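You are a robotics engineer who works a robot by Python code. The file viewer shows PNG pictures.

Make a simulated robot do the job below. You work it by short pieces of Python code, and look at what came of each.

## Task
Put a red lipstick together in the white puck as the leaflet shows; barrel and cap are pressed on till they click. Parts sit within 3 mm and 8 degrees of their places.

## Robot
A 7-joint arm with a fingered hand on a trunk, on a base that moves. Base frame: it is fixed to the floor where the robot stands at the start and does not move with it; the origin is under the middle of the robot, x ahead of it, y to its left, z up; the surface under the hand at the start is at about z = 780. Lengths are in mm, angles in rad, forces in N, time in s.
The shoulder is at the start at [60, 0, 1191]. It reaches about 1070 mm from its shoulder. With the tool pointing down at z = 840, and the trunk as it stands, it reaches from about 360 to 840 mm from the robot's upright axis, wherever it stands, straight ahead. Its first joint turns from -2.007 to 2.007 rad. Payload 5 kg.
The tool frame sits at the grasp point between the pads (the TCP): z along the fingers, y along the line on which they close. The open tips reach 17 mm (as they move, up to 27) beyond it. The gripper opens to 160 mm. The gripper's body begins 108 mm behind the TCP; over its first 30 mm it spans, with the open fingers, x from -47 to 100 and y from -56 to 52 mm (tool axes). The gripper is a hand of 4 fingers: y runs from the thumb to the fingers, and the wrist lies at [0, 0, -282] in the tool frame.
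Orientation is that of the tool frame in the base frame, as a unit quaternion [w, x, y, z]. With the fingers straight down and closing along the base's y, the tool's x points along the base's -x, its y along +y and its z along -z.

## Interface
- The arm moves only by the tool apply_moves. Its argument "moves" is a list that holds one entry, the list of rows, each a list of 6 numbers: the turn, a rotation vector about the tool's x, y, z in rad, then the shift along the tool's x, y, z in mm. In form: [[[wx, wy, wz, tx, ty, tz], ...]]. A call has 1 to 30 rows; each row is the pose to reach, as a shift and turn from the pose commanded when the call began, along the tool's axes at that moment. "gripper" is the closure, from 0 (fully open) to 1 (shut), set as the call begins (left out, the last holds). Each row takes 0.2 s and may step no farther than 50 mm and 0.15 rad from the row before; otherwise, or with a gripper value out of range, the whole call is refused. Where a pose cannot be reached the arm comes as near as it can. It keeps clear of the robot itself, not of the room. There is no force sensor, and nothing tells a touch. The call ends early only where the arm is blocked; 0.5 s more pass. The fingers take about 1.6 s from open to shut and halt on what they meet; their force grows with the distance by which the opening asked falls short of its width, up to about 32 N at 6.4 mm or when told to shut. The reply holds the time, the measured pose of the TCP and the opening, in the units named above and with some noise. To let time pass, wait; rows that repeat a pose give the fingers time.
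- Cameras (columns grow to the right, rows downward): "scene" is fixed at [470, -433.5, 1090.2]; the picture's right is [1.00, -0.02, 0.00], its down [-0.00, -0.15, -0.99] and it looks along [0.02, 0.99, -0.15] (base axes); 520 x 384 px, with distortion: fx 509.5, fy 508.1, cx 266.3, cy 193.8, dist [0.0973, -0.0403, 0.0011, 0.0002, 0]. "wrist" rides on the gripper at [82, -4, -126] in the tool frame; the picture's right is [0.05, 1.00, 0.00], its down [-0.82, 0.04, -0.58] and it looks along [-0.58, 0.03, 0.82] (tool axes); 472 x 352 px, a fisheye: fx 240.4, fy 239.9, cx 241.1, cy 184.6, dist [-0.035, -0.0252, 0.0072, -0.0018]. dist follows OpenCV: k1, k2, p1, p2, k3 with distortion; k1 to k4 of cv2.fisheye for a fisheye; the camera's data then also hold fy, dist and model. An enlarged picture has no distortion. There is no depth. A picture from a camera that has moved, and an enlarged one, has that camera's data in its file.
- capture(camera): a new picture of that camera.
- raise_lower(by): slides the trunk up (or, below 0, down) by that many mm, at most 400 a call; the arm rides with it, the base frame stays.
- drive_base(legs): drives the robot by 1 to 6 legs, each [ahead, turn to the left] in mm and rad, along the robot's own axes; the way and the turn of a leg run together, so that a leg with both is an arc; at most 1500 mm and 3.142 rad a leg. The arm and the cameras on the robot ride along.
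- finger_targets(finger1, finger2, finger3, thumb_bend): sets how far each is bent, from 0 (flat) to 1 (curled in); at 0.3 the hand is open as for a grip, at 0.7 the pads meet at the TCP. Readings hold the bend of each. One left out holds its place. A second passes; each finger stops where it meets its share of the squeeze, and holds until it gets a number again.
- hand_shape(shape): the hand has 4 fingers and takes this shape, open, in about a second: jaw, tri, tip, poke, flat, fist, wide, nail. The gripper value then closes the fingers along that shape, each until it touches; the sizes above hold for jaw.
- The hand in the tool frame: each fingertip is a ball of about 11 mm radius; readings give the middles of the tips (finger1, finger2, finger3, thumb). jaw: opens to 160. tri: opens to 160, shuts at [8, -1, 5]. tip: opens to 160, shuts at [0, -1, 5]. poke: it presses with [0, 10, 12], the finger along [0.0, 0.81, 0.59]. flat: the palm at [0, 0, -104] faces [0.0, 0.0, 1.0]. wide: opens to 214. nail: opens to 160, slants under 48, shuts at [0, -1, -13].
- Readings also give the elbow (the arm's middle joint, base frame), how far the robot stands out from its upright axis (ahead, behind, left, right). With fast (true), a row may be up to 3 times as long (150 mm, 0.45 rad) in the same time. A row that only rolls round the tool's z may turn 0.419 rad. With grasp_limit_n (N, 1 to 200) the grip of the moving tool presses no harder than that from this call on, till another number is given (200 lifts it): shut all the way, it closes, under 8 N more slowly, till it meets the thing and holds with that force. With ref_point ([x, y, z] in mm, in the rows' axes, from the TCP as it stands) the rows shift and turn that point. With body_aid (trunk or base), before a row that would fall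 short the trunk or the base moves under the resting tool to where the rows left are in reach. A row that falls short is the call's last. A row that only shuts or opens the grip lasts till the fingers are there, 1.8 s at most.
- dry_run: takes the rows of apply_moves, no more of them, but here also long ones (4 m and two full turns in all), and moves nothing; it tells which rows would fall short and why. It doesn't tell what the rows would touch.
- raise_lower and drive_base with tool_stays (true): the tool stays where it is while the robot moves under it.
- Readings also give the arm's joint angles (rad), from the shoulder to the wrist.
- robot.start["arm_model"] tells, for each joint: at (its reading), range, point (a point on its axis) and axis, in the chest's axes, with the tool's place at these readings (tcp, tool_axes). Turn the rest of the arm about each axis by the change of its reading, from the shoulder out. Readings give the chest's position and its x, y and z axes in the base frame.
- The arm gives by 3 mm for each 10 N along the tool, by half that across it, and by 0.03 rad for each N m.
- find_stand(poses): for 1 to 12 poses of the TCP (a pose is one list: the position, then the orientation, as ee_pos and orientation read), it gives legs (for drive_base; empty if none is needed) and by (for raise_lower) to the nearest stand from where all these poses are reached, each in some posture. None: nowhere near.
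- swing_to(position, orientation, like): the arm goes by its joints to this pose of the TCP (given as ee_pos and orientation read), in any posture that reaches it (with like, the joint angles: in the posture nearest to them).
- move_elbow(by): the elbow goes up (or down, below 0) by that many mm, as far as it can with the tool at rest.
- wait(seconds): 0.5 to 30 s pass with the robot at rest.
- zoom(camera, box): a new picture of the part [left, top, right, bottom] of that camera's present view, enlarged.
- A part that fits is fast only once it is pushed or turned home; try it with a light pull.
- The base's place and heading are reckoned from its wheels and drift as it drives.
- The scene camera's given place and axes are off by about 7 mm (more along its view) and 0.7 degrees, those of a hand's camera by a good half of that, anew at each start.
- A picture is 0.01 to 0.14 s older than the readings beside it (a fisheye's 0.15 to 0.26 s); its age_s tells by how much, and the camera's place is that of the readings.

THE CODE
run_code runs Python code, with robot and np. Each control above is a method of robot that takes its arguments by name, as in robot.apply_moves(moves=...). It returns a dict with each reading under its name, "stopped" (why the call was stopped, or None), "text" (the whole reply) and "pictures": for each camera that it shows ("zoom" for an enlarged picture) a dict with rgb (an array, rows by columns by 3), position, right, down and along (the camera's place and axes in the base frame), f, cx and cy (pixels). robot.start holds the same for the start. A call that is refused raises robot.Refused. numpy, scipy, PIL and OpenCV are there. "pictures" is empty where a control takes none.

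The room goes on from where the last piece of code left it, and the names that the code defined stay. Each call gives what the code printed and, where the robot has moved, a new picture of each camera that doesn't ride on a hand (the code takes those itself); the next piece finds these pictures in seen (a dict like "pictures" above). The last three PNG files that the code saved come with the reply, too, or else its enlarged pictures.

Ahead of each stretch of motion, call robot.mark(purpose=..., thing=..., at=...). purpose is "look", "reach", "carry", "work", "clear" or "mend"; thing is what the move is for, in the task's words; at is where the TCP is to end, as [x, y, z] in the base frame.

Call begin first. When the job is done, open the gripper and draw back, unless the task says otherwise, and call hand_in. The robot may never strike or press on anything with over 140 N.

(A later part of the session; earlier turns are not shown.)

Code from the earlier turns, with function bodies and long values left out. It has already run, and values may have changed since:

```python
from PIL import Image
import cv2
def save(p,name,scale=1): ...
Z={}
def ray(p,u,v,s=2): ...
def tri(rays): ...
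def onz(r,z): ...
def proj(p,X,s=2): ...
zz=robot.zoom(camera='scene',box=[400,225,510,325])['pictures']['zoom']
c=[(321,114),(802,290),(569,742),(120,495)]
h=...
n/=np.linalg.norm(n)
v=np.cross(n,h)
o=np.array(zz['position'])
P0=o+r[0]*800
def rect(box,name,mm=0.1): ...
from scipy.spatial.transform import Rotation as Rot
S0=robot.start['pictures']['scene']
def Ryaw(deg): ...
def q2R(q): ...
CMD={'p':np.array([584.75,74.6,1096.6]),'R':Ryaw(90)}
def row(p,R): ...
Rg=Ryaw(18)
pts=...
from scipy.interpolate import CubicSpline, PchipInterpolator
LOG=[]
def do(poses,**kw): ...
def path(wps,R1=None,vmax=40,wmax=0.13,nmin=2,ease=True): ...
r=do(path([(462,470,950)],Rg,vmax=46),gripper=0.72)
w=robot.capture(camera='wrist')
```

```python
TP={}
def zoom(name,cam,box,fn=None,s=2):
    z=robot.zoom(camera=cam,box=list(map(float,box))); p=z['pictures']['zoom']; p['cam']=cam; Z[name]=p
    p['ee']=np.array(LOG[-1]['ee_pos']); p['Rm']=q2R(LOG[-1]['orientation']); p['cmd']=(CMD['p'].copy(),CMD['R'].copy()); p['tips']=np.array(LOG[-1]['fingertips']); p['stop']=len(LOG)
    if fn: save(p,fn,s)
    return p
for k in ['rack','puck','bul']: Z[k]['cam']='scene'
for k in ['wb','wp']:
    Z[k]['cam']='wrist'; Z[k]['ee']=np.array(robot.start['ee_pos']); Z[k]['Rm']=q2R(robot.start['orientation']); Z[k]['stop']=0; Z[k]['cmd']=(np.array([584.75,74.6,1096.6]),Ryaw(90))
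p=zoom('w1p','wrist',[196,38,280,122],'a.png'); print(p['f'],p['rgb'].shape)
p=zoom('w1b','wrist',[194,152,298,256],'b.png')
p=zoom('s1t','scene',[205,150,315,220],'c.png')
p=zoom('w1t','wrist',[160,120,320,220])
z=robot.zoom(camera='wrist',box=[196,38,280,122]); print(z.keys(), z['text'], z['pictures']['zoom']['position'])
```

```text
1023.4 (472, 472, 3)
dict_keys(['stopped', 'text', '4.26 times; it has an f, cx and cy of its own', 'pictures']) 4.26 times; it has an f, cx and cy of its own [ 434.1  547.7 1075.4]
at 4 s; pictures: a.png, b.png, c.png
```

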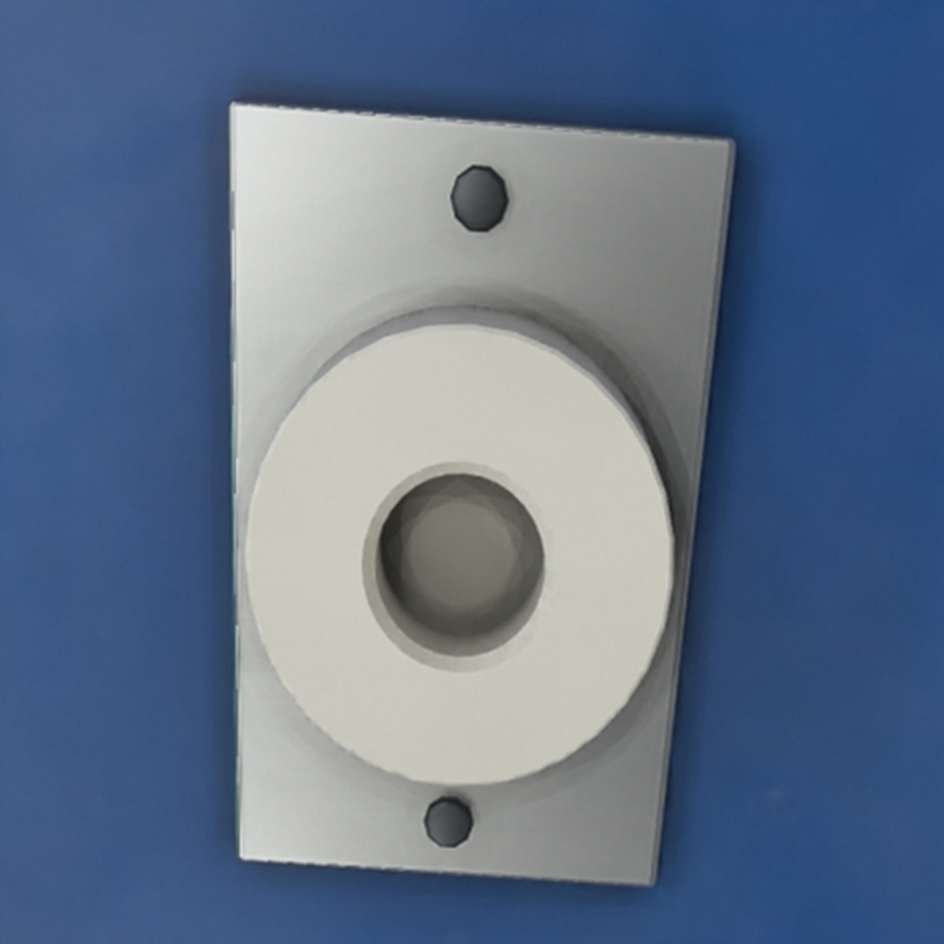

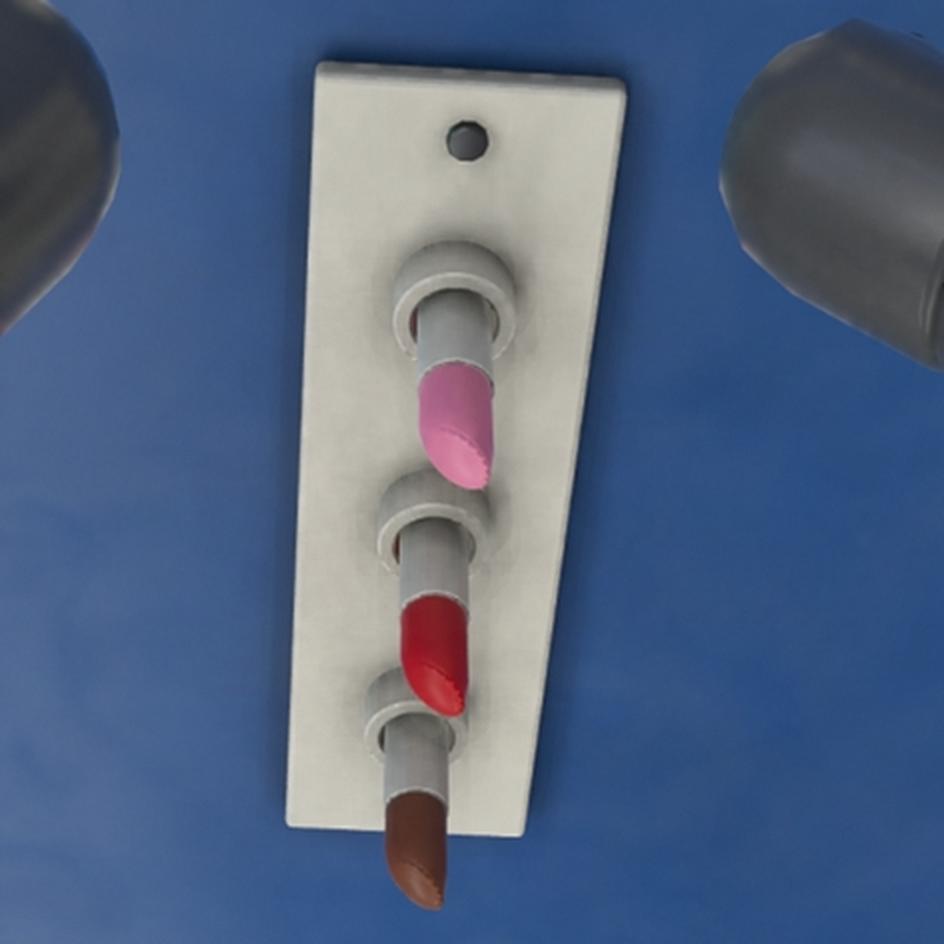

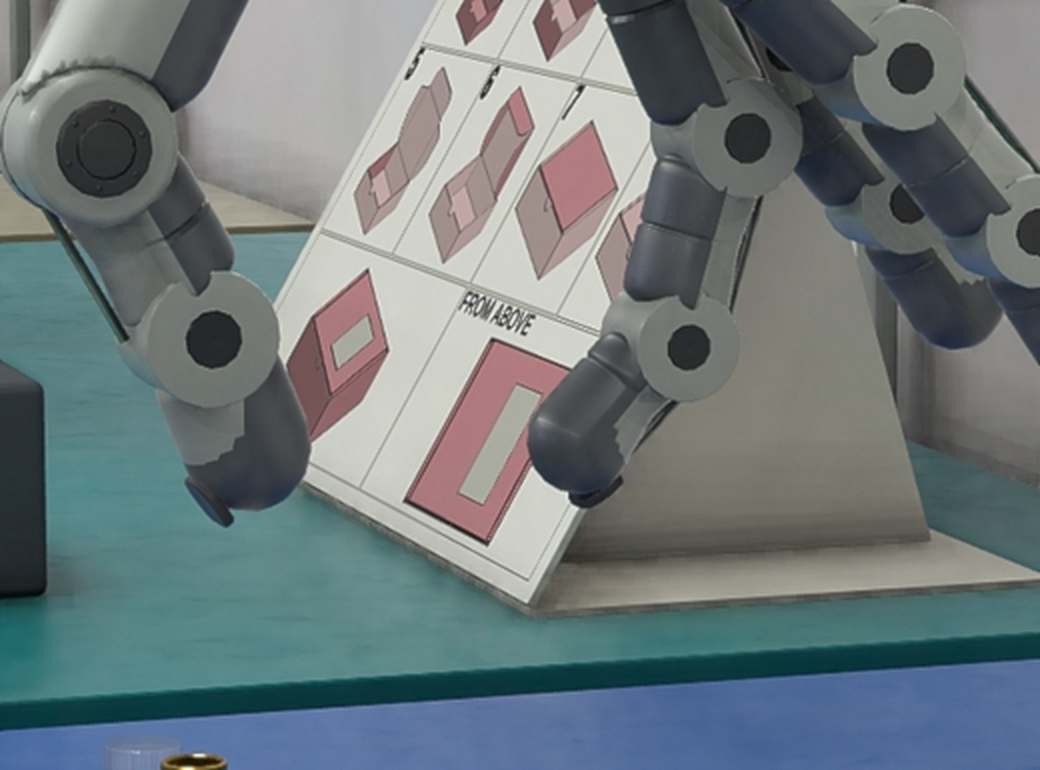

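```python
from scipy.optimize import least_squares
OBS={'bscrew1':[('bul',687,631),('wb',93,660)],
'bscrew2':[('bul',327,287),('wb',517,541),('w1b',467,142)],
'bcorner_nl':[('bul',562,700),('wb',65,597),('w1b',287,825)],
'bcorner_nr':[('bul',860,648),('wb',70,727),('w1b',524,835)],
'bcorner_fl':[('bul',186,297),('wb',556,459),('w1b',317,70)],
'pscrew':[('puck',558,497),('wb',773,409),('w1p',448,824),('wp',381,747)],
'pcorner_nl':[('puck',372,552),('wb',773,314),('w1p',240,858)],
'pcorner_nr':[('puck',773,509),('wb',719,513),('w1p',655,885)],
'pcorner_fl':[('puck',215,368),('w1p',232,104),('wp',562,636)],
'phole':[('puck',483,287),('wp',490,720),('w1p',458,566)],
'rscrew':[('rack',523,567),('wp',672,703)],
'rcorner_nr':[('rack',681,579),('wp',622,759)],
'basetop':[('rack',474,347),('wp',820,675)],
}
TIPOBS=[('s1t',3,253,455),('s1t',1,574,446)]
def camof(p,x):
    # corrected camera: x = dict of corrections
    C=np.column_stack([p['right'],p['down'],p['along']]); U,_,Vt=np.linalg.svd(C); C=U@Vt
    o=np.array(p['position'],float)
    if p['cam']=='scene':
        C=Rot.from_rotvec(x['s'][:3]).as_matrix()@C; o=o+x['s'][3:]
    else:
        Rm=p['Rm']; ee=p['ee']
        C=Rm@Rot.from_rotvec(x['w'][:3]).as_matrix()@Rm.T@C; o=o+Rm@x['w'][3:]
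        d=x['stop'].get(p['stop'],np.zeros(6)); D=Rot.from_rotvec(d[:3]).as_matrix()
        C=D@C; o=ee+D@(o-ee)+d[3:]
    q=dict(p); q.update(position=o,right=C[:,0],down=C[:,1],along=C[:,2]); return q
def toolof(p,x):
    d=x['stop'].get(p['stop'],np.zeros(6)); return p['ee']+d[3:],Rot.from_rotvec(d[:3]).as_matrix()@p['Rm']
def BA(verbose=True):
    names=list(OBS); stops=sorted({Z[a]['stop'] for v in OBS.values() for a,_,_ in v if Z[a]['cam']=='wrist'}|{Z[t[0]]['stop'] for t in TIPOBS})
    X0=np.array([tri([ray(Z[a],u,w) for a,u,w in OBS[k]])[0] for k in names])
    def un(v):
        x={'s':v[:6],'w':v[6:12],'stop':{s:v[12+6*i:18+6*i] for i,s in enumerate(stops)}}
        return x,dict(zip(names,v[12+6*len(stops):].reshape(-1,3)))
    def res(v,show=False):
        x,P=un(v); r=[]; cams={}
        def cam(a):
            if a not in cams: cams[a]=camof(Z[a],x)
            return cams[a]
        for k in names:
            for a,u,w in OBS[k]:
                e=(proj(cam(a),P[k])-[u,w]); r+=list(e/1.5)
                if show and np.abs(e).max()>2.5: print(k,a,e)
        for a,i,u,w in TIPOBS:
            ee,Rm=toolof(Z[a],x); X=ee+Rm@Z[a]['tips'][i]; c=cam(a)
            e=(proj(c,X)-[u,w])/2/c['f']*((X-c['position'])@c['along']); r+=list(e/1.0)
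            if show: print('tip',a,i,e)
        r+=list(x['s'][:3]/0.008)+list(x['s'][3:]/5)+list(x['w'][:3]/0.005)+list(x['w'][3:]/3)
        for s in stops: r+=list(x['stop'][s][:3]/0.0015)+list(x['stop'][s][3:]/0.4)
        for grp in LEVEL:
            zs=np.array([P[k][2] for k in grp if k in P]); r+=list((zs-zs.mean())/0.25)
        return np.array(r)
    v0=np.r_[np.zeros(12+6*len(stops)),X0.ravel()]
    sc=np.r_[np.tile([.005]*3+[1]*3,2+len(stops)),np.ones(X0.size)]
    sol=least_squares(res,v0,x_scale=sc,loss='soft_l1',f_scale=2)
    x,P=un(sol.x); cov=np.linalg.inv(sol.jac.T@sol.jac); sd=np.sqrt(np.diag(cov)); xs,Ps=un(sd)
    if verbose:
        res(sol.x,True); print('cost',sol.cost)
        for k in 'sw': print(k,np.degrees(x[k][:3]),x[k][3:],'+-',np.degrees(xs[k][:3]),xs[k][3:])
        for s in stops: print(s,np.degrees(x['stop'][s][:3]),x['stop'][s][3:])
        for k in names: print(k,P[k],Ps[k])
    return x,P
LEVEL=[['bscrew1','bscrew2','rscrew','rscrew2'],['bcorner_nl','bcorner_nr','bcorner_fl','rcorner_nr','rcorner_nl'],['pcorner_nl','pcorner_nr','pcorner_fl','pcorner_fr'],['pscrew','pscrew2']]
CAL,PT=BA()
```

```text
pcorner_nr wb [-2.81 -0.55]
phole wp [-1.44  2.76]
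tip s1t 3 [-1.45 -0.58]
tip s1t 1 [1.4  0.72]
cost 18.808520265178032
s [-0.4  -0.02 -0.37] [-2.85 -5.32 -1.57] +- [0.11 0.23 0.2 ] [3.26 3.14 2.15]
w [ 0.02  0.05 -0.08] [-3.45  0.8   0.36] +- [0.15 0.15 0.2 ] [1.8  1.31 1.3 ]
0 [ 0.01  0.02 -0.12] [0.03 0.04 0.02]
1 [-0.01  0.01  0.14] [-0.02 -0.01 -0.01]
bscrew1 [552.07 232.29 787.84] [1.15 1.22 1.21]
bscrew2 [503.54 384.85 787.73] [1.01 1.3  1.17]
bcorner_nl [531.17 214.84 785.2 ] [1.21 1.19 1.21]
bcorner_nr [578.34 230.52 785.51] [1.11 1.11 1.23]
bcorner_fl [477.27 387.13 785.2 ] [1.08 1.38 1.17]
pscrew [459.57 458.01 785.53] [1.08 1.51 1.16]
pcorner_nl [433.74 441.93 783.11] [1.15 1.57 1.15]
pcorner_nr [490.39 459.96 783.06] [1.02 1.43 1.18]
pcorner_fl [406.77 527.44 783.08] [1.23 1.76 1.16]
phole [448.23 493.94 805.75] [1.1  1.59 1.12]
rscrew [431.48 612.67 787.74] [1.29 2.39 1.21]
rcorner_nr [457.67 611.99 785.45] [1.26 2.39 1.22]
basetop [422.32 645.12 817.09] [1.33 2.95 1.29]
at 4 s; pictures: none, as the robot has not moved
```

```python
Rp=Ryaw(17.7)@Rot.from_rotvec([np.radians(-3.3),0,0]).as_matrix()
PIN=np.array([0,-1.2,5.])
def tcp(P,R=None): 
    R=Rp if R is None else R
    return np.array(P,float)-R@PIN
r=do(path([tcp((433,605,885)),tcp((422.3,645,843))],Rp,vmax=40))
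print(r['fingertips'],r['joint angles'])
w=robot.capture(camera='wrist'); save(w['pictures']['wrist'],'a.png',2)
p=zoom('w2b','wrist',[176,60,306,200],'b.png')
p=zoom('s2b','scene',[195,205,275,265],'c.png')
```

```text
t 6.0 stopped None ee [422.9, 646.1, 848.3] err [-0.27  0.82  0.24] roterr [-0.04  0.18 -0.2 ] w 45.6
[[29.2, 123.3, -14.7], [-0.4, 32.2, 6.7], [-30.4, 124.4, -15.5], [-0.1, -35.0, 3.8]] [-1.075, 1.182, -0.003, 0.942, -0.354, 1.148, 0.476]
at 6 s; pictures: scene, a.png, b.png, c.png
```

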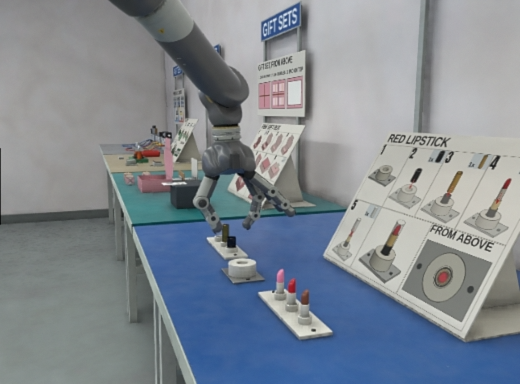

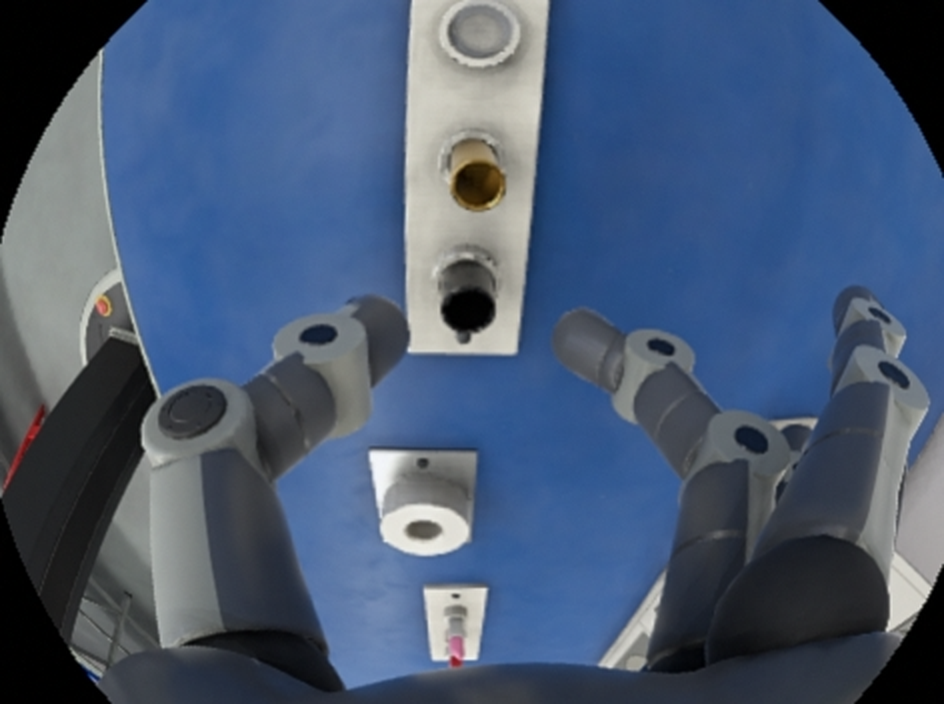

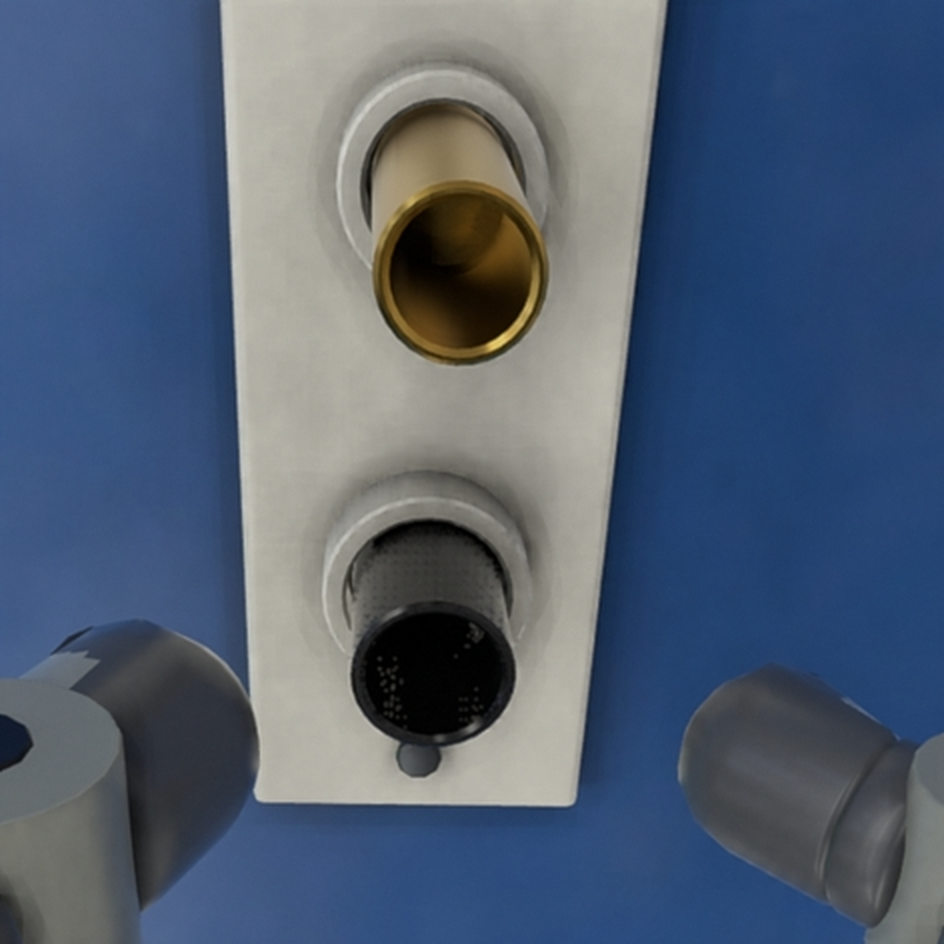

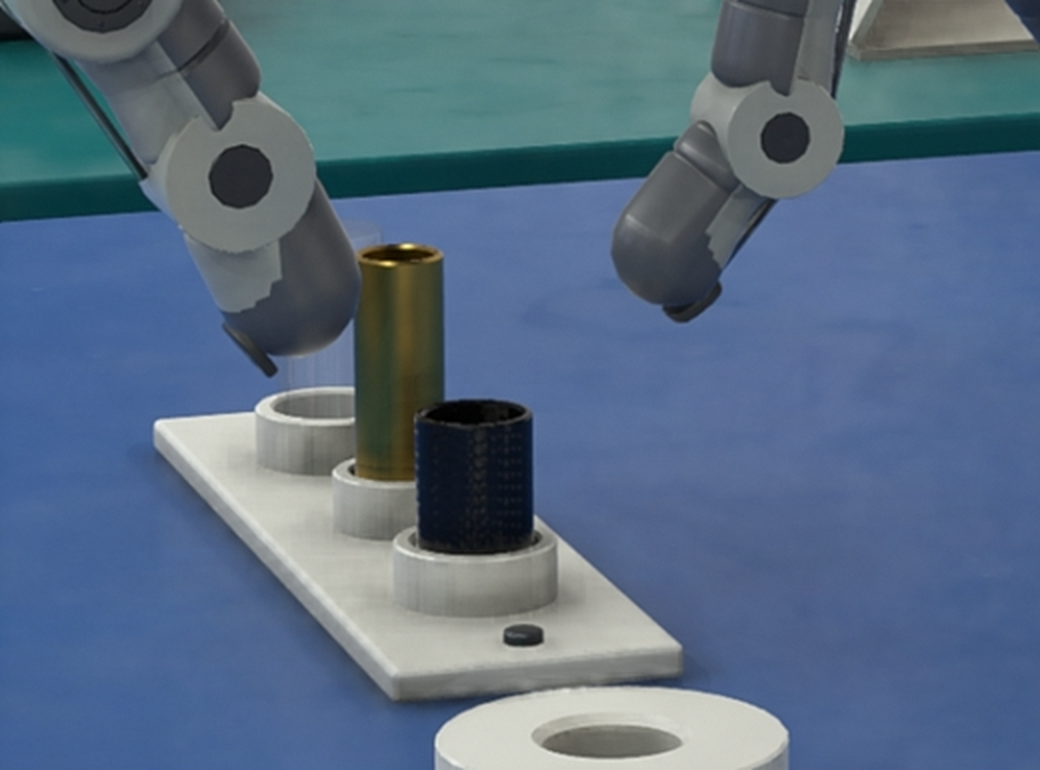

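```python
p=zoom('w2c','wrist',[195,0,285,110],'a.png')
p=zoom('w2p','wrist',[170,215,260,335],'b.png')
p=zoom('w2t','wrist',[160,110,320,220],'c.png')
```

```text
at 6 s; pictures: a.png, b.png, c.png
```

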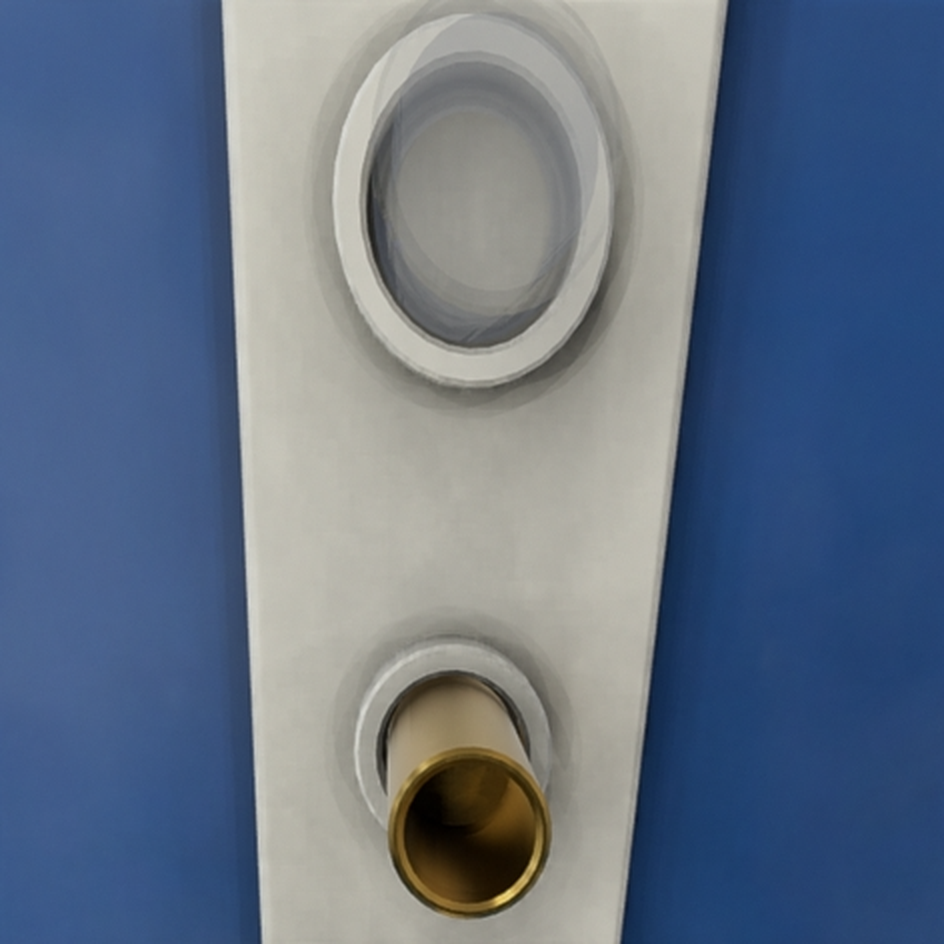

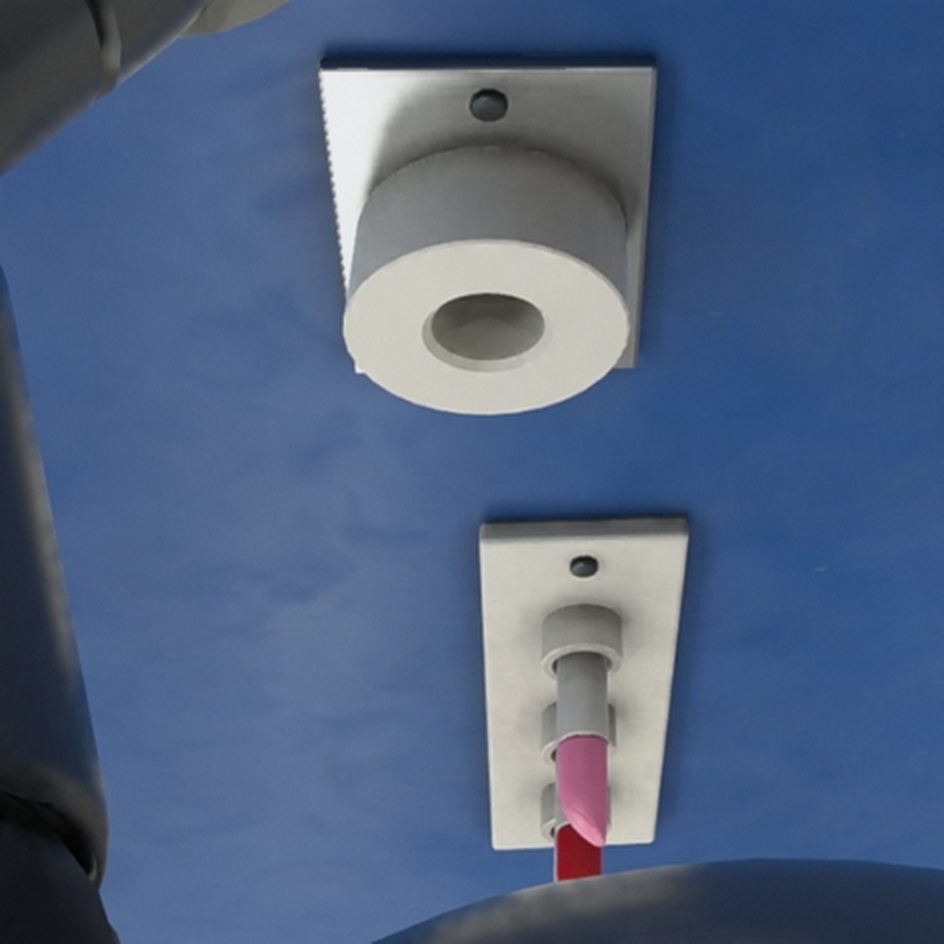

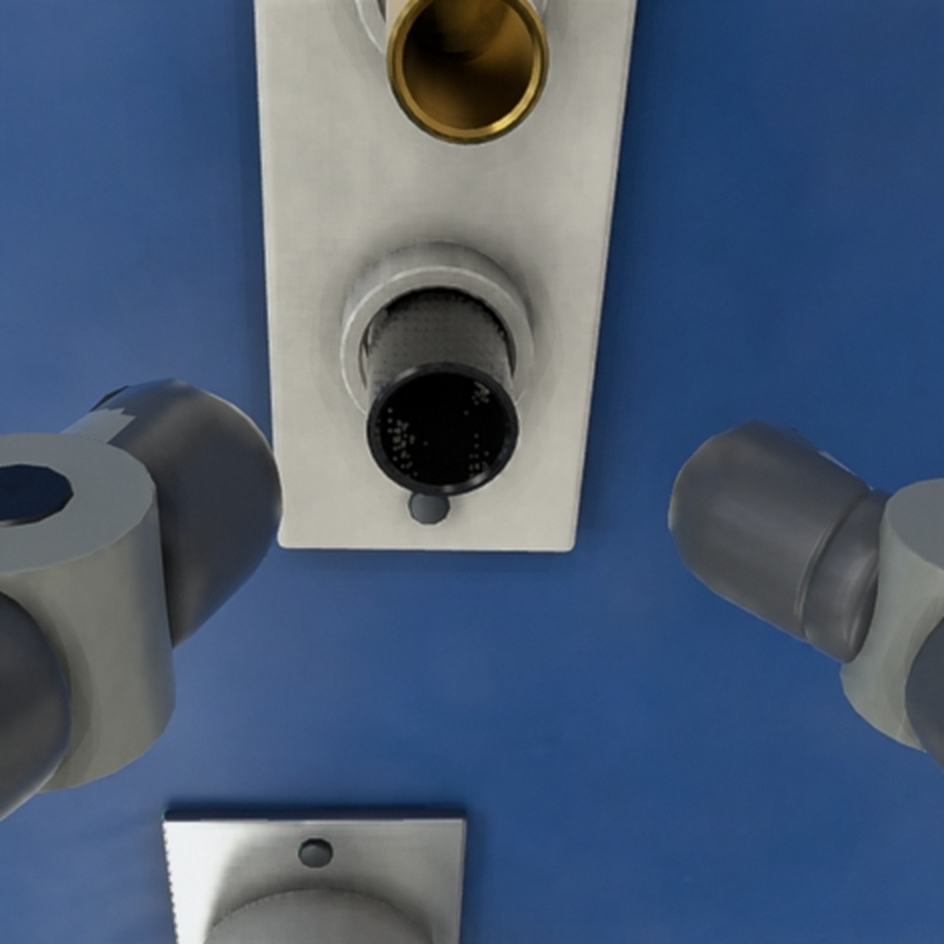

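```python
OBS['rscrew'].append(('w2b',418,758))
OBS['rcorner_nr'].append(('w2b',576,805))
OBS['rcorner_nl']=[('rack',393,611),('w2b',256,802)]
OBS['basetop']+= [('w2b',433,674),('s2b',474,412)]
OBS['bartop']=[('rack',398,189),('s2b',399,254),('w2b',460,274)]
OBS['capring']=[('rack',329,341),('w2c',473,208)]
OBS['pscrew2']=[('w1p',479,200),('w2p',488,107)]
OBS['pcorner_fl'].append(('w2p',322,69))
OBS['pcorner_fr']=[('w1p',733,141),('w2p',656,66)]
OBS['pcorner_nr'].append(('w2p',635,367))
OBS['phole'].append(('w2p',486,333))
OBS['bscrew2'].append(('w2p',583,567))
OBS['bcorner_nl'].append(('w2p',493,849))
OBS['bcorner_fl'].append(('w2p',481,534))
OBS['thumb2']=[('s2b',298,293),('w2t',175,490)]
OBS['fing2']=[('s2b',663,253),('w2t',756,513)]
TIPOBS+=[('s2b',3,298,293),('s2b',1,663,253),('w2t',3,175,490),('w2t',1,756,513)]
CAL,PT=BA()
ee,Rm=toolof(Z['w2t'],CAL)
for k in ['thumb2','fing2']: print(k,Rm.T@(PT[k]-ee))
```

```text
bcorner_fl w2p [0.24 3.76]
pcorner_nr wb [-2.58 -0.81]
phole wp [-1.01  2.6 ]
thumb2 s2b [-7.93 -0.05]
fing2 s2b [ 3.26 -1.1 ]
tip s1t 3 [-1.16 -0.35]
tip s1t 1 [1.65 1.34]
tip s2b 3 [-2.02 -1.2 ]
tip s2b 1 [1.21 0.41]
tip w2t 3 [-0.48  0.02]
tip w2t 1 [ 0.32 -0.42]
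cost 49.93804126888333
s [-0.3  -0.27 -0.11] [-0.06 -7.01 -2.16] +- [0.09 0.18 0.12] [2.14 2.41 1.91]
w [-0.03 -0.03 -0.37] [-4.94  0.24  2.02] +- [0.11 0.09 0.12] [0.79 0.68 0.71]
0 [ 0.1   0.03 -0.08] [0.03 0.15 0.18]
1 [-0.05  0.04  0.2 ] [-0.52 -0.09  0.37]
2 [ 0.01  0.02 -0.02] [ 0.46 -0.02 -0.63]
bscrew1 [553.13 232.19 788.55] [0.77 0.84 0.77]
bscrew2 [503.79 384.21 788.49] [0.61 0.68 0.73]
bcorner_nl [532.38 214.63 785.91] [0.77 0.78 0.76]
bcorner_nr [579.39 230.69 786.22] [0.76 0.75 0.76]
bcorner_fl [477.59 386.37 785.86] [0.63 0.7  0.73]
pscrew [459.57 456.69 786.53] [0.6  0.71 0.72]
pcorner_nl [433.94 440.5  784.07] [0.64 0.74 0.72]
pcorner_nr [490.23 458.73 784.23] [0.59 0.68 0.73]
pcorner_fl [406.74 525.29 784.2 ] [0.65 0.78 0.72]
phole [448.03 492.31 806.98] [0.6  0.72 0.71]
rscrew [430.63 612.3  788.48] [0.66 0.81 0.74]
rcorner_nr [457.06 611.13 786.42] [0.65 0.79 0.75]
basetop [421.36 641.43 818.82] [0.67 0.82 0.71]
rcorner_nl [410.13 595.35 786.06] [0.67 0.83 0.73]
bartop [406.18 688.73 835.59] [0.72 0.86 0.72]
capring [390.64 736.36 796.35] [0.79 0.96 0.82]
pscrew2 [437.02 527.14 786.45] [0.63 0.75 0.75]
pcorner_fr [462.9  543.57 784.05] [0.61 0.73 0.74]
thumb2 [390.96 635.07 840.87] [0.72 0.86 0.71]
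fing2 [453.85 655.25 843.39] [0.7  0.8  0.74]
thumb2 [ -0.77 -34.53   4.94]
fing2 [-0.41 31.56  6.  ]
at 6 s; pictures: none, as the robot has not moved
```

```python
del OBS['thumb2'],OBS['fing2']
Rp=Ryaw(17.7)@Rot.from_rotvec([np.radians(-2.7),0,0]).as_matrix()
PIN=np.array([-0.3,-1.2,5.2])
bias=np.array([0.2,0.8,-0.4])
G=np.array([421.36,641.43,814.3])
robot.mark(purpose='reach',thing='black base',at=list(map(float,tcp(G))))
r=do(path([tcp(G+[0,0,12])-bias,tcp(G)-bias],Rp,vmax=12),gripper=0.8)
print(r['fingertips'])
p=zoom('w3t','wrist',[180,110,300,220],'a.png')
p=zoom('s3b','scene',[195,212,275,272],'b.png')
```

```text
t 7.4 stopped None ee [422.1, 641.0, 820.2] err [ 0.12 -0.21  0.25] roterr [ 0.13  0.18 -0.13] w 32.7
[[29.2, 123.3, -14.7], [-0.2, 26.4, 6.6], [-30.4, 124.4, -15.5], [-0.1, -28.5, 3.5]]
at 7 s; pictures: scene, a.png, b.png
```

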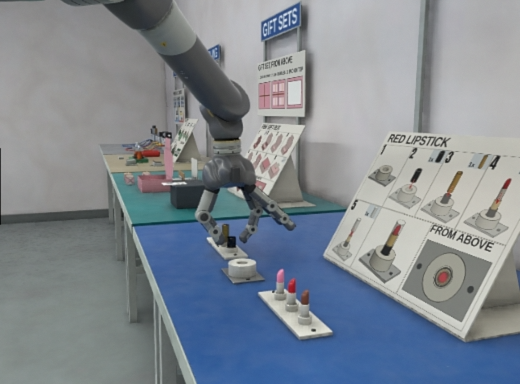

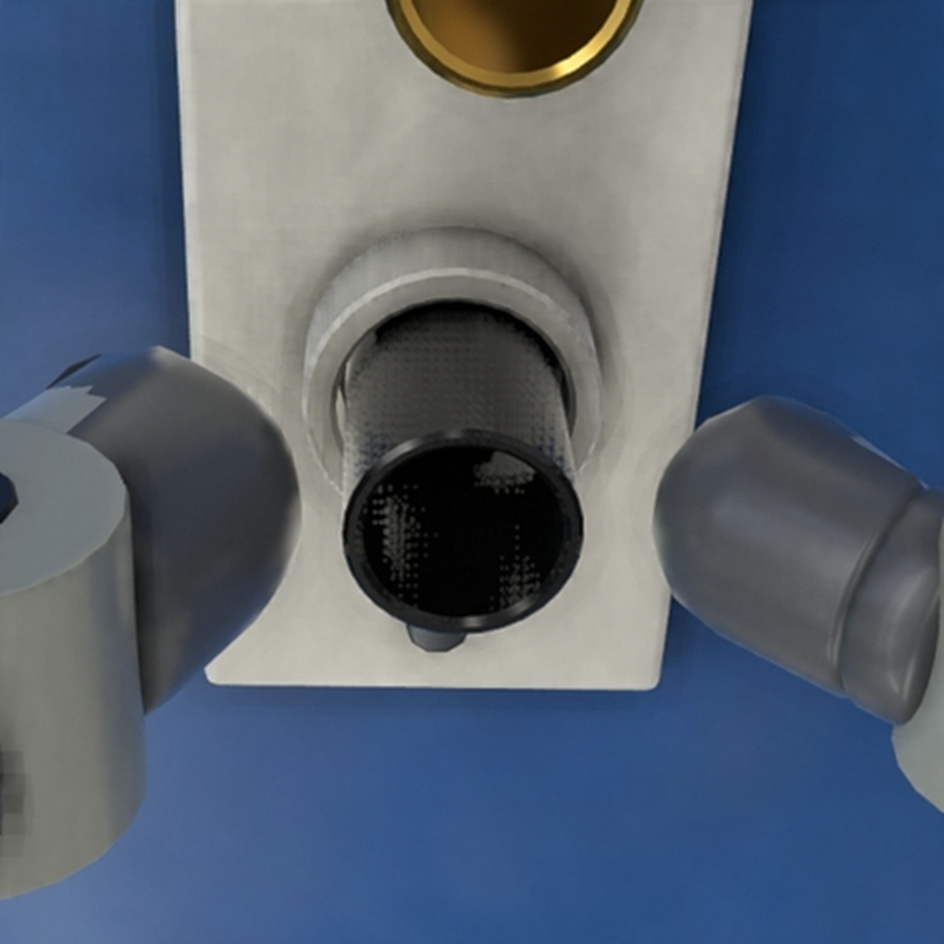

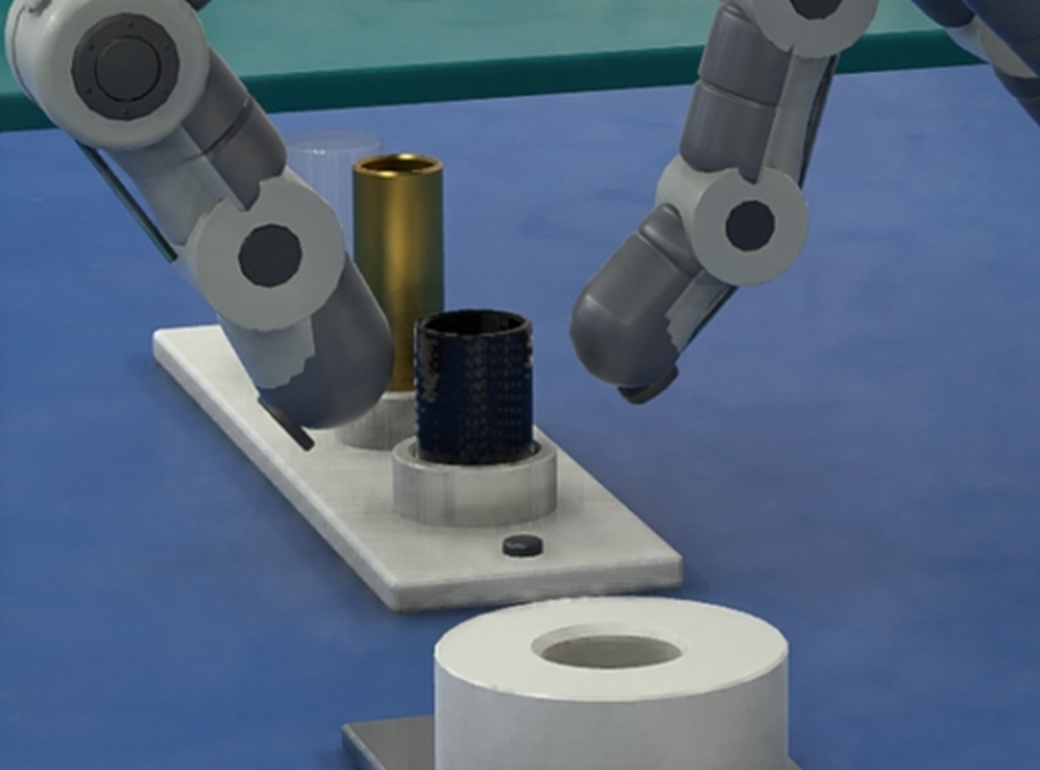

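```python
r=do([(CMD['p'],CMD['R'])],gripper=1.0,grasp_limit_n=12)
print(r['fingertips'],r['bend'])
p=zoom('w4t','wrist',[180,110,300,220],'a.png')
p=zoom('s4b','scene',[195,212,275,272],'b.png')
```

```text
t 8.9 stopped None ee [422.1, 641.0, 820.4] err [ 0.12 -0.21  0.45] roterr [ 0.13  0.18 -0.13] w 16.6
[[29.7, 113.3, -6.1], [0.2, 18.4, 5.6], [-29.4, 112.4, -6.2], [0.2, -18.3, 4.1]] [0.12, 0.66, 0.12, 0.66]
at 9 s; pictures: scene, a.png, b.png
```

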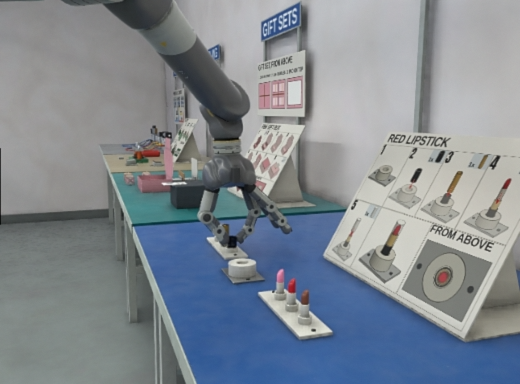

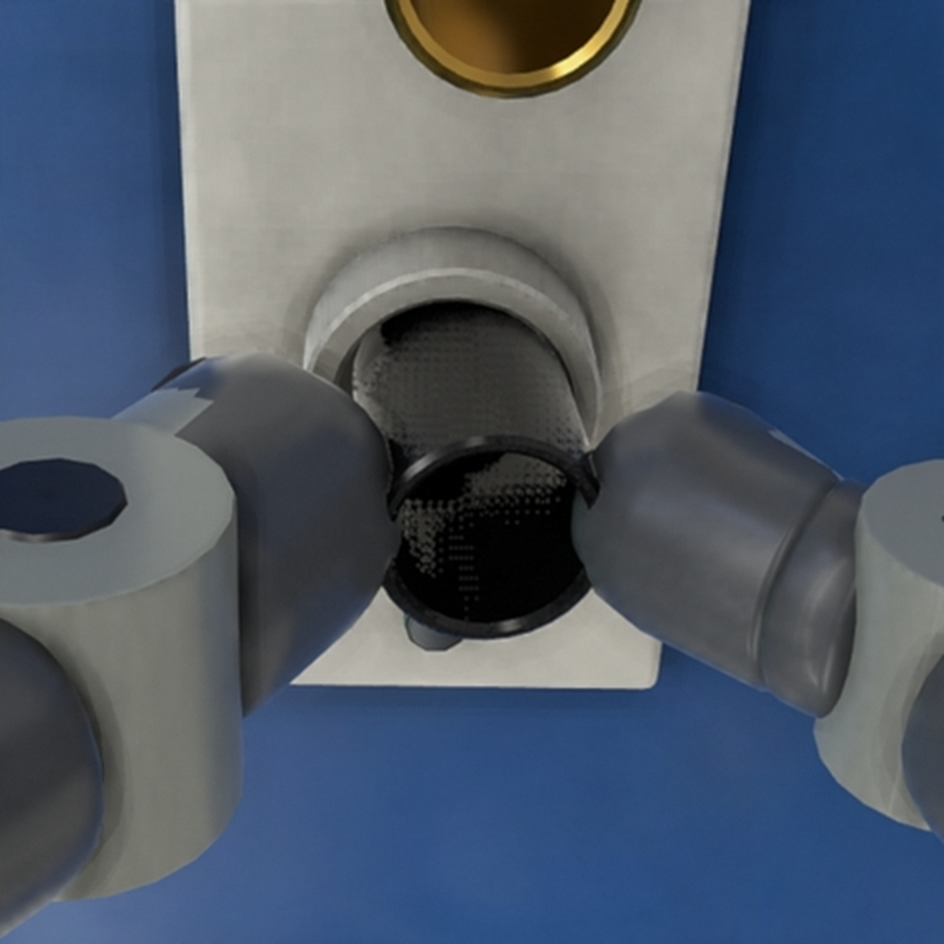

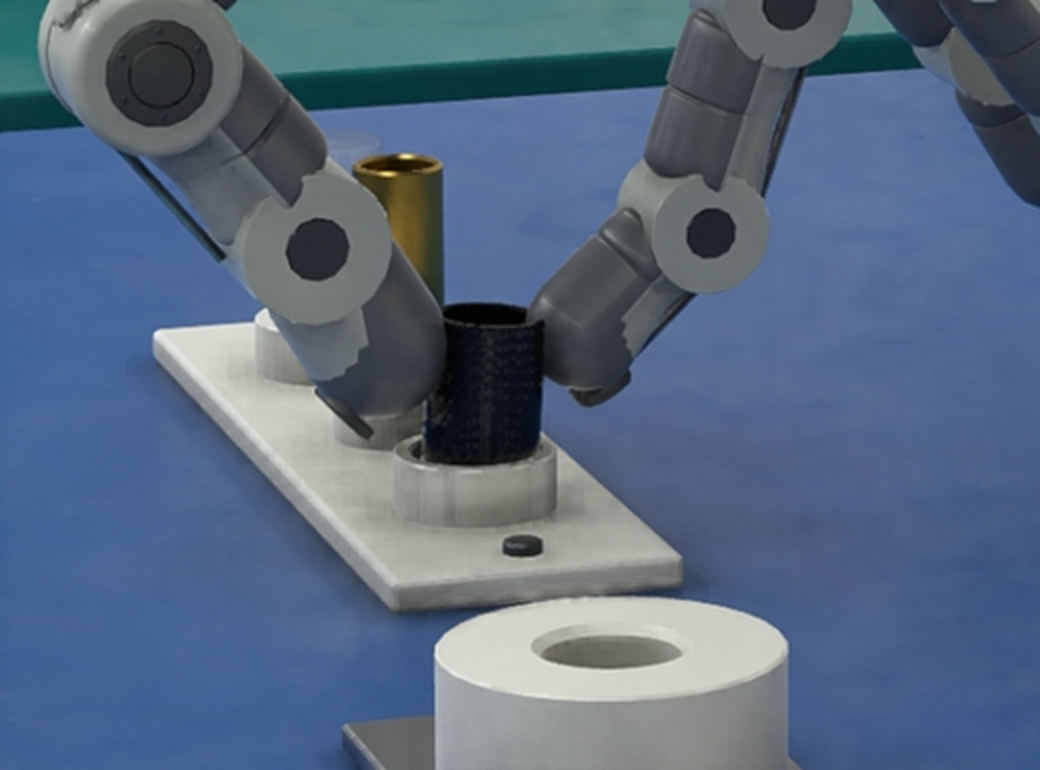

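```python
ty=Rp[:,1].copy(); ty[2]=0; ty/=np.linalg.norm(ty); tx=Ryaw(17.7)[:,0]
H=PT['phole'].copy()
PIN=np.array([-0.3,0.6,5.2])
p0=CMD['p'].copy()
end=tcp([H[0],H[1],841])-bias
robot.mark(purpose='carry',thing='black base',at=list(map(float,end+[0,0,-18])))
a=p0-1.0*ty
poses=[(a+[0,0,4],Rp),(a+[0,0,11],Rp),(a+[0,0,20],Rp)]
keep=CMD['p'].copy(); CMD['p']=poses[-1][0]
mid1=a+(end-a)*0.15; mid1[2]=end[2]+5
mid2=a+(end-a)*0.85; mid2[2]=end[2]+6
poses+=path([mid1,mid2,end],vmax=30); CMD['p']=keep
r=do(poses)
print(r['fingertips'],r['bend'])
p=zoom('w5t','wrist',[185,95,295,205],'a.png')
p=zoom('s5p','scene',[203,222,283,282],'b.png')
```

```text
t 11.3 stopped None ee [447.0, 491.5, 846.5] err [ 0.06 -0.04 -0.07] roterr [-0.01 -0.01 -0.04] w 16.5
[[29.9, 93.3, 5.1], [0.2, 18.4, 5.6], [-30.1, 94.5, 5.1], [0.2, -18.3, 4.1]] [0.27, 0.66, 0.27, 0.66]
at 11 s; pictures: scene, a.png, b.png
```

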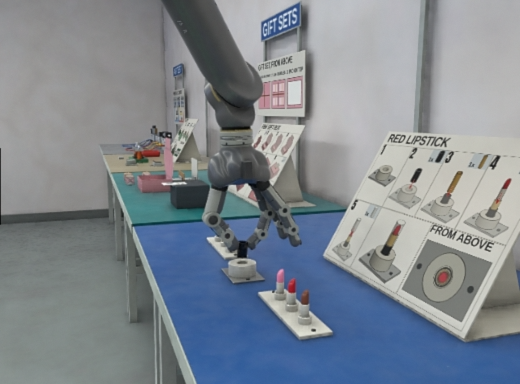

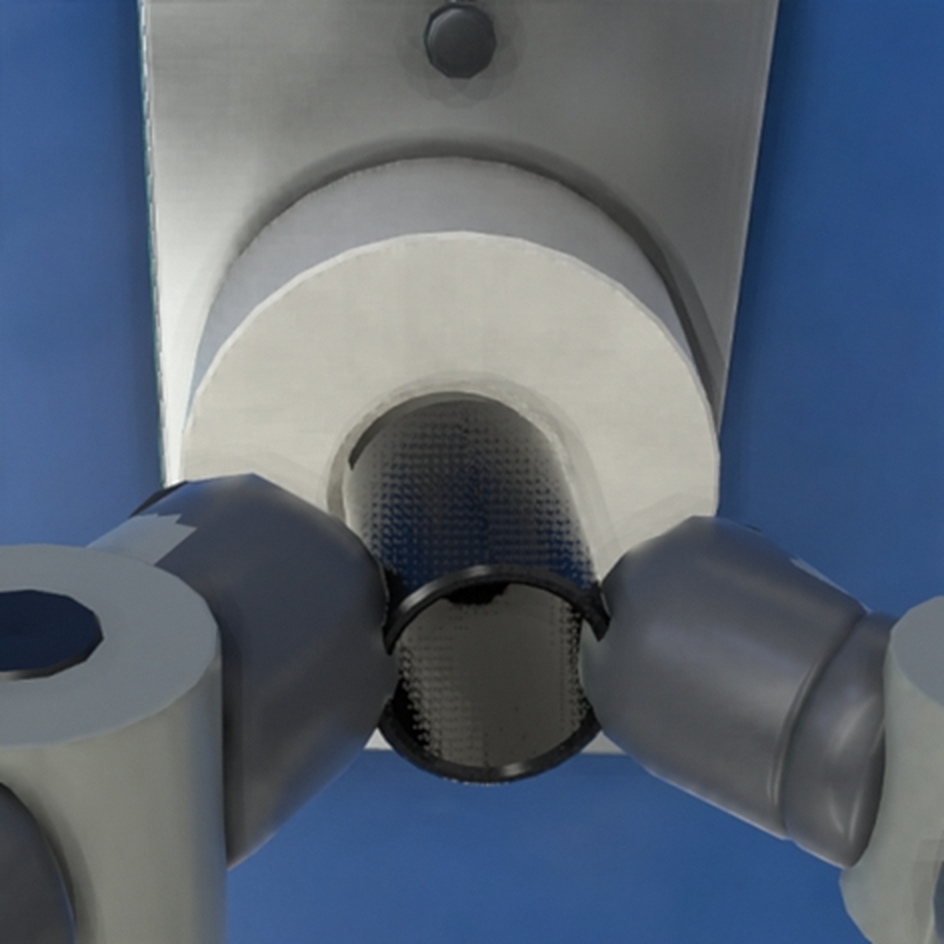

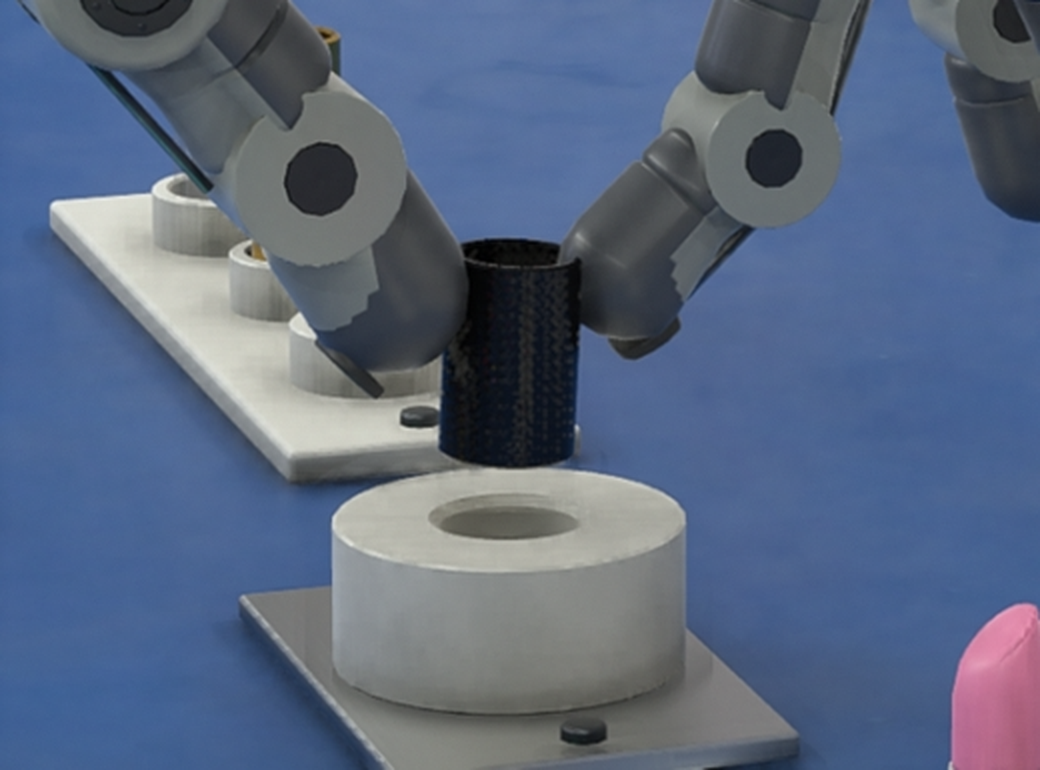

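```python
from scipy.ndimage import map_coordinates, gaussian_filter
def big(p):
    if 'big' not in p:
        im=Image.fromarray(np.asarray(p['rgb']).astype(np.uint8)); p['big']=np.asarray(im.resize((im.width*2,im.height*2),Image.LANCZOS)).astype(float)
        p['sm']=gaussian_filter(p['big'],(1,1,0))
    return p['big']
def projN(c,X):
    d=np.atleast_2d(X)-c['position']; zc=d@c['along']
    return np.column_stack([(c['cx']+c['f']*(d@c['right'])/zc+.5)*2-.5,(c['cy']+c['f']*(d@c['down'])/zc+.5)*2-.5])
def frame(c,C,ax):
    v=c['position']-C; e1=v-ax*(v@ax); dist=np.linalg.norm(e1); e1/=dist; e2=np.cross(ax,e1)  # e1 toward the camera
    return e1,e2,dist
def circ(c,C,ax,r,angs):
    e1,e2,_=frame(c,C,ax); a=np.radians(angs)
    return projN(c,C+r*(np.outer(np.cos(a),e1)+np.outer(np.sin(a),e2)))
def side(c,C,ax,r,sgn,hs):
    e1,e2,dist=frame(c,C,ax); a=sgn*np.arccos(min(r/dist,1))
    return projN(c,C+r*(np.cos(a)*e1+np.sin(a)*e2)+np.outer(hs,ax))
def curve(c,C,ax,spec):
    # ('c',h,r,a0,a1) or ('s',r,sgn,h0,h1)
    if spec[0]=='c':
        n=max(4,int(abs(spec[4]-spec[3])/6)); t=np.linspace(spec[3],spec[4],n)
        return circ(c,C+ax*spec[1],ax,spec[2],t),circ(c,C+ax*spec[1],ax,spec[2],t+0.5)
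    n=max(4,int(abs(spec[4]-spec[3])/0.8)); t=np.linspace(spec[3],spec[4],n)
    return side(c,C,ax,spec[1],spec[2],t),side(c,C,ax,spec[1],spec[2],t+0.1)
def edges(p,pts,nrm,w):
    big(p); ts=np.arange(-w-1,w+1.01,0.25); out=[];st=[]
    for q,n in zip(pts,nrm):
        xy=q+np.outer(ts,n); tg=np.array([-n[1],n[0]])
        prof=np.mean([np.stack([map_coordinates(p['sm'][...,k],[(xy+o*tg)[:,1],(xy+o*tg)[:,0]],order=1,mode='nearest') for k in range(3)],1) for o in(-2,0,2)],0)
        g=np.linalg.norm(prof[8:]-prof[:-8],axis=1); tt=ts[4:-4]; g=g*np.exp(-0.5*(tt/(1.2*w))**2)
        i=g.argmax(); out.append(q+tt[i]*n); st.append(g[i])
    return np.array(out),np.array(st)
def fit(model,v0,prior=None,ws=(7,5,3,3)):
    # model(v) -> list of (picture name, camera, C, axis, spec)
    v=np.array(v0,float)
    for w in ws:
        T=[]
        for nm,c,C,ax,sp in model(v):
            a,b=curve(c,C,ax,sp); t=b-a; t/=np.linalg.norm(t,axis=1)[:,None]; n=np.column_stack([-t[:,1],t[:,0]])
            e,s=edges(Z[nm],a,n,w); T.append((e,n,np.clip(s/15,0,1)))
        def res(u):
            r=[((curve(c,C,ax,sp)[0]-e)*n).sum(1)*wt for (nm,c,C,ax,sp),(e,n,wt) in zip(model(u),T)]
            if prior: r.append(np.array(prior(u)))
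            return np.concatenate(r)
        sol=least_squares(res,v,loss='soft_l1',f_scale=1.0); v=sol.x
    print('fit rms',np.sqrt(np.mean(sol.fun**2)))
    return v
def overlay(items,files,crop=None):
    for nm,fn in files.items():
        im=np.ascontiguousarray(big(Z[nm]).astype(np.uint8))
        for n2,c,C,ax,sp in items:
            if n2!=nm: continue
            for q in curve(c,C,ax,sp)[0]: cv2.circle(im,(int(round(q[0]*8)),int(round(q[1]*8))),12,(0,255,0),-1,cv2.LINE_AA,3)
        Image.fromarray(im).save(fn)
UP=np.array([0,0,1.])
def axis(a,b): 
    v=UP+tx*np.tan(np.radians(a))+ty*np.tan(np.radians(b)); return v/np.linalg.norm(v)
# the puck's top circle in all views so far
def mpuck(v,views):
    out=[]
    for nm,rng in views.items():
        c=camof(Z[nm],CAL)
        for a0,a1 in rng: out.append((nm,c,v[:3],UP,('c',0,v[3],a0,a1)))
    return out
views={'puck':[(0,354)],'w1p':[(0,354)],'w2p':[(0,354)]}
vp=fit(lambda v:mpuck(v,views),np.r_[H,25]); print(vp)
for nm,rng in {'puck':[(0,354)],'w1p':[(0,354)],'w2p':[(0,354)],'s5p':[(0,354)],'w5t':[(-85,85)]}.items():
    print(nm,fit(lambda v:mpuck(np.r_[v[:2],vp[2],v[2]],{nm:rng}),np.r_[vp[:2],vp[3]],ws=(14,8,5,3)))
overlay(mpuck(vp,{'s5p':[(0,354)],'w5t':[(-85,85)]}),{'s5p':'a.png','w5t':'b.png'})
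```

```text
fit rms 0.8682975968427913
[448.28 492.1  806.65  25.9 ]
fit rms 0.6768882394184486
puck [448.03 491.9   26.16]
fit rms 0.3495954264408722
w1p [448.34 492.14  25.87]
fit rms 0.6347799902596837
w2p [448.25 492.01  25.94]
fit rms 0.6779817932940598
s5p [448.07 492.42  26.17]
fit rms 1.2661269098827814
w5t [448.74 491.11  26.64]
at 11 s; pictures: a.png, b.png
```

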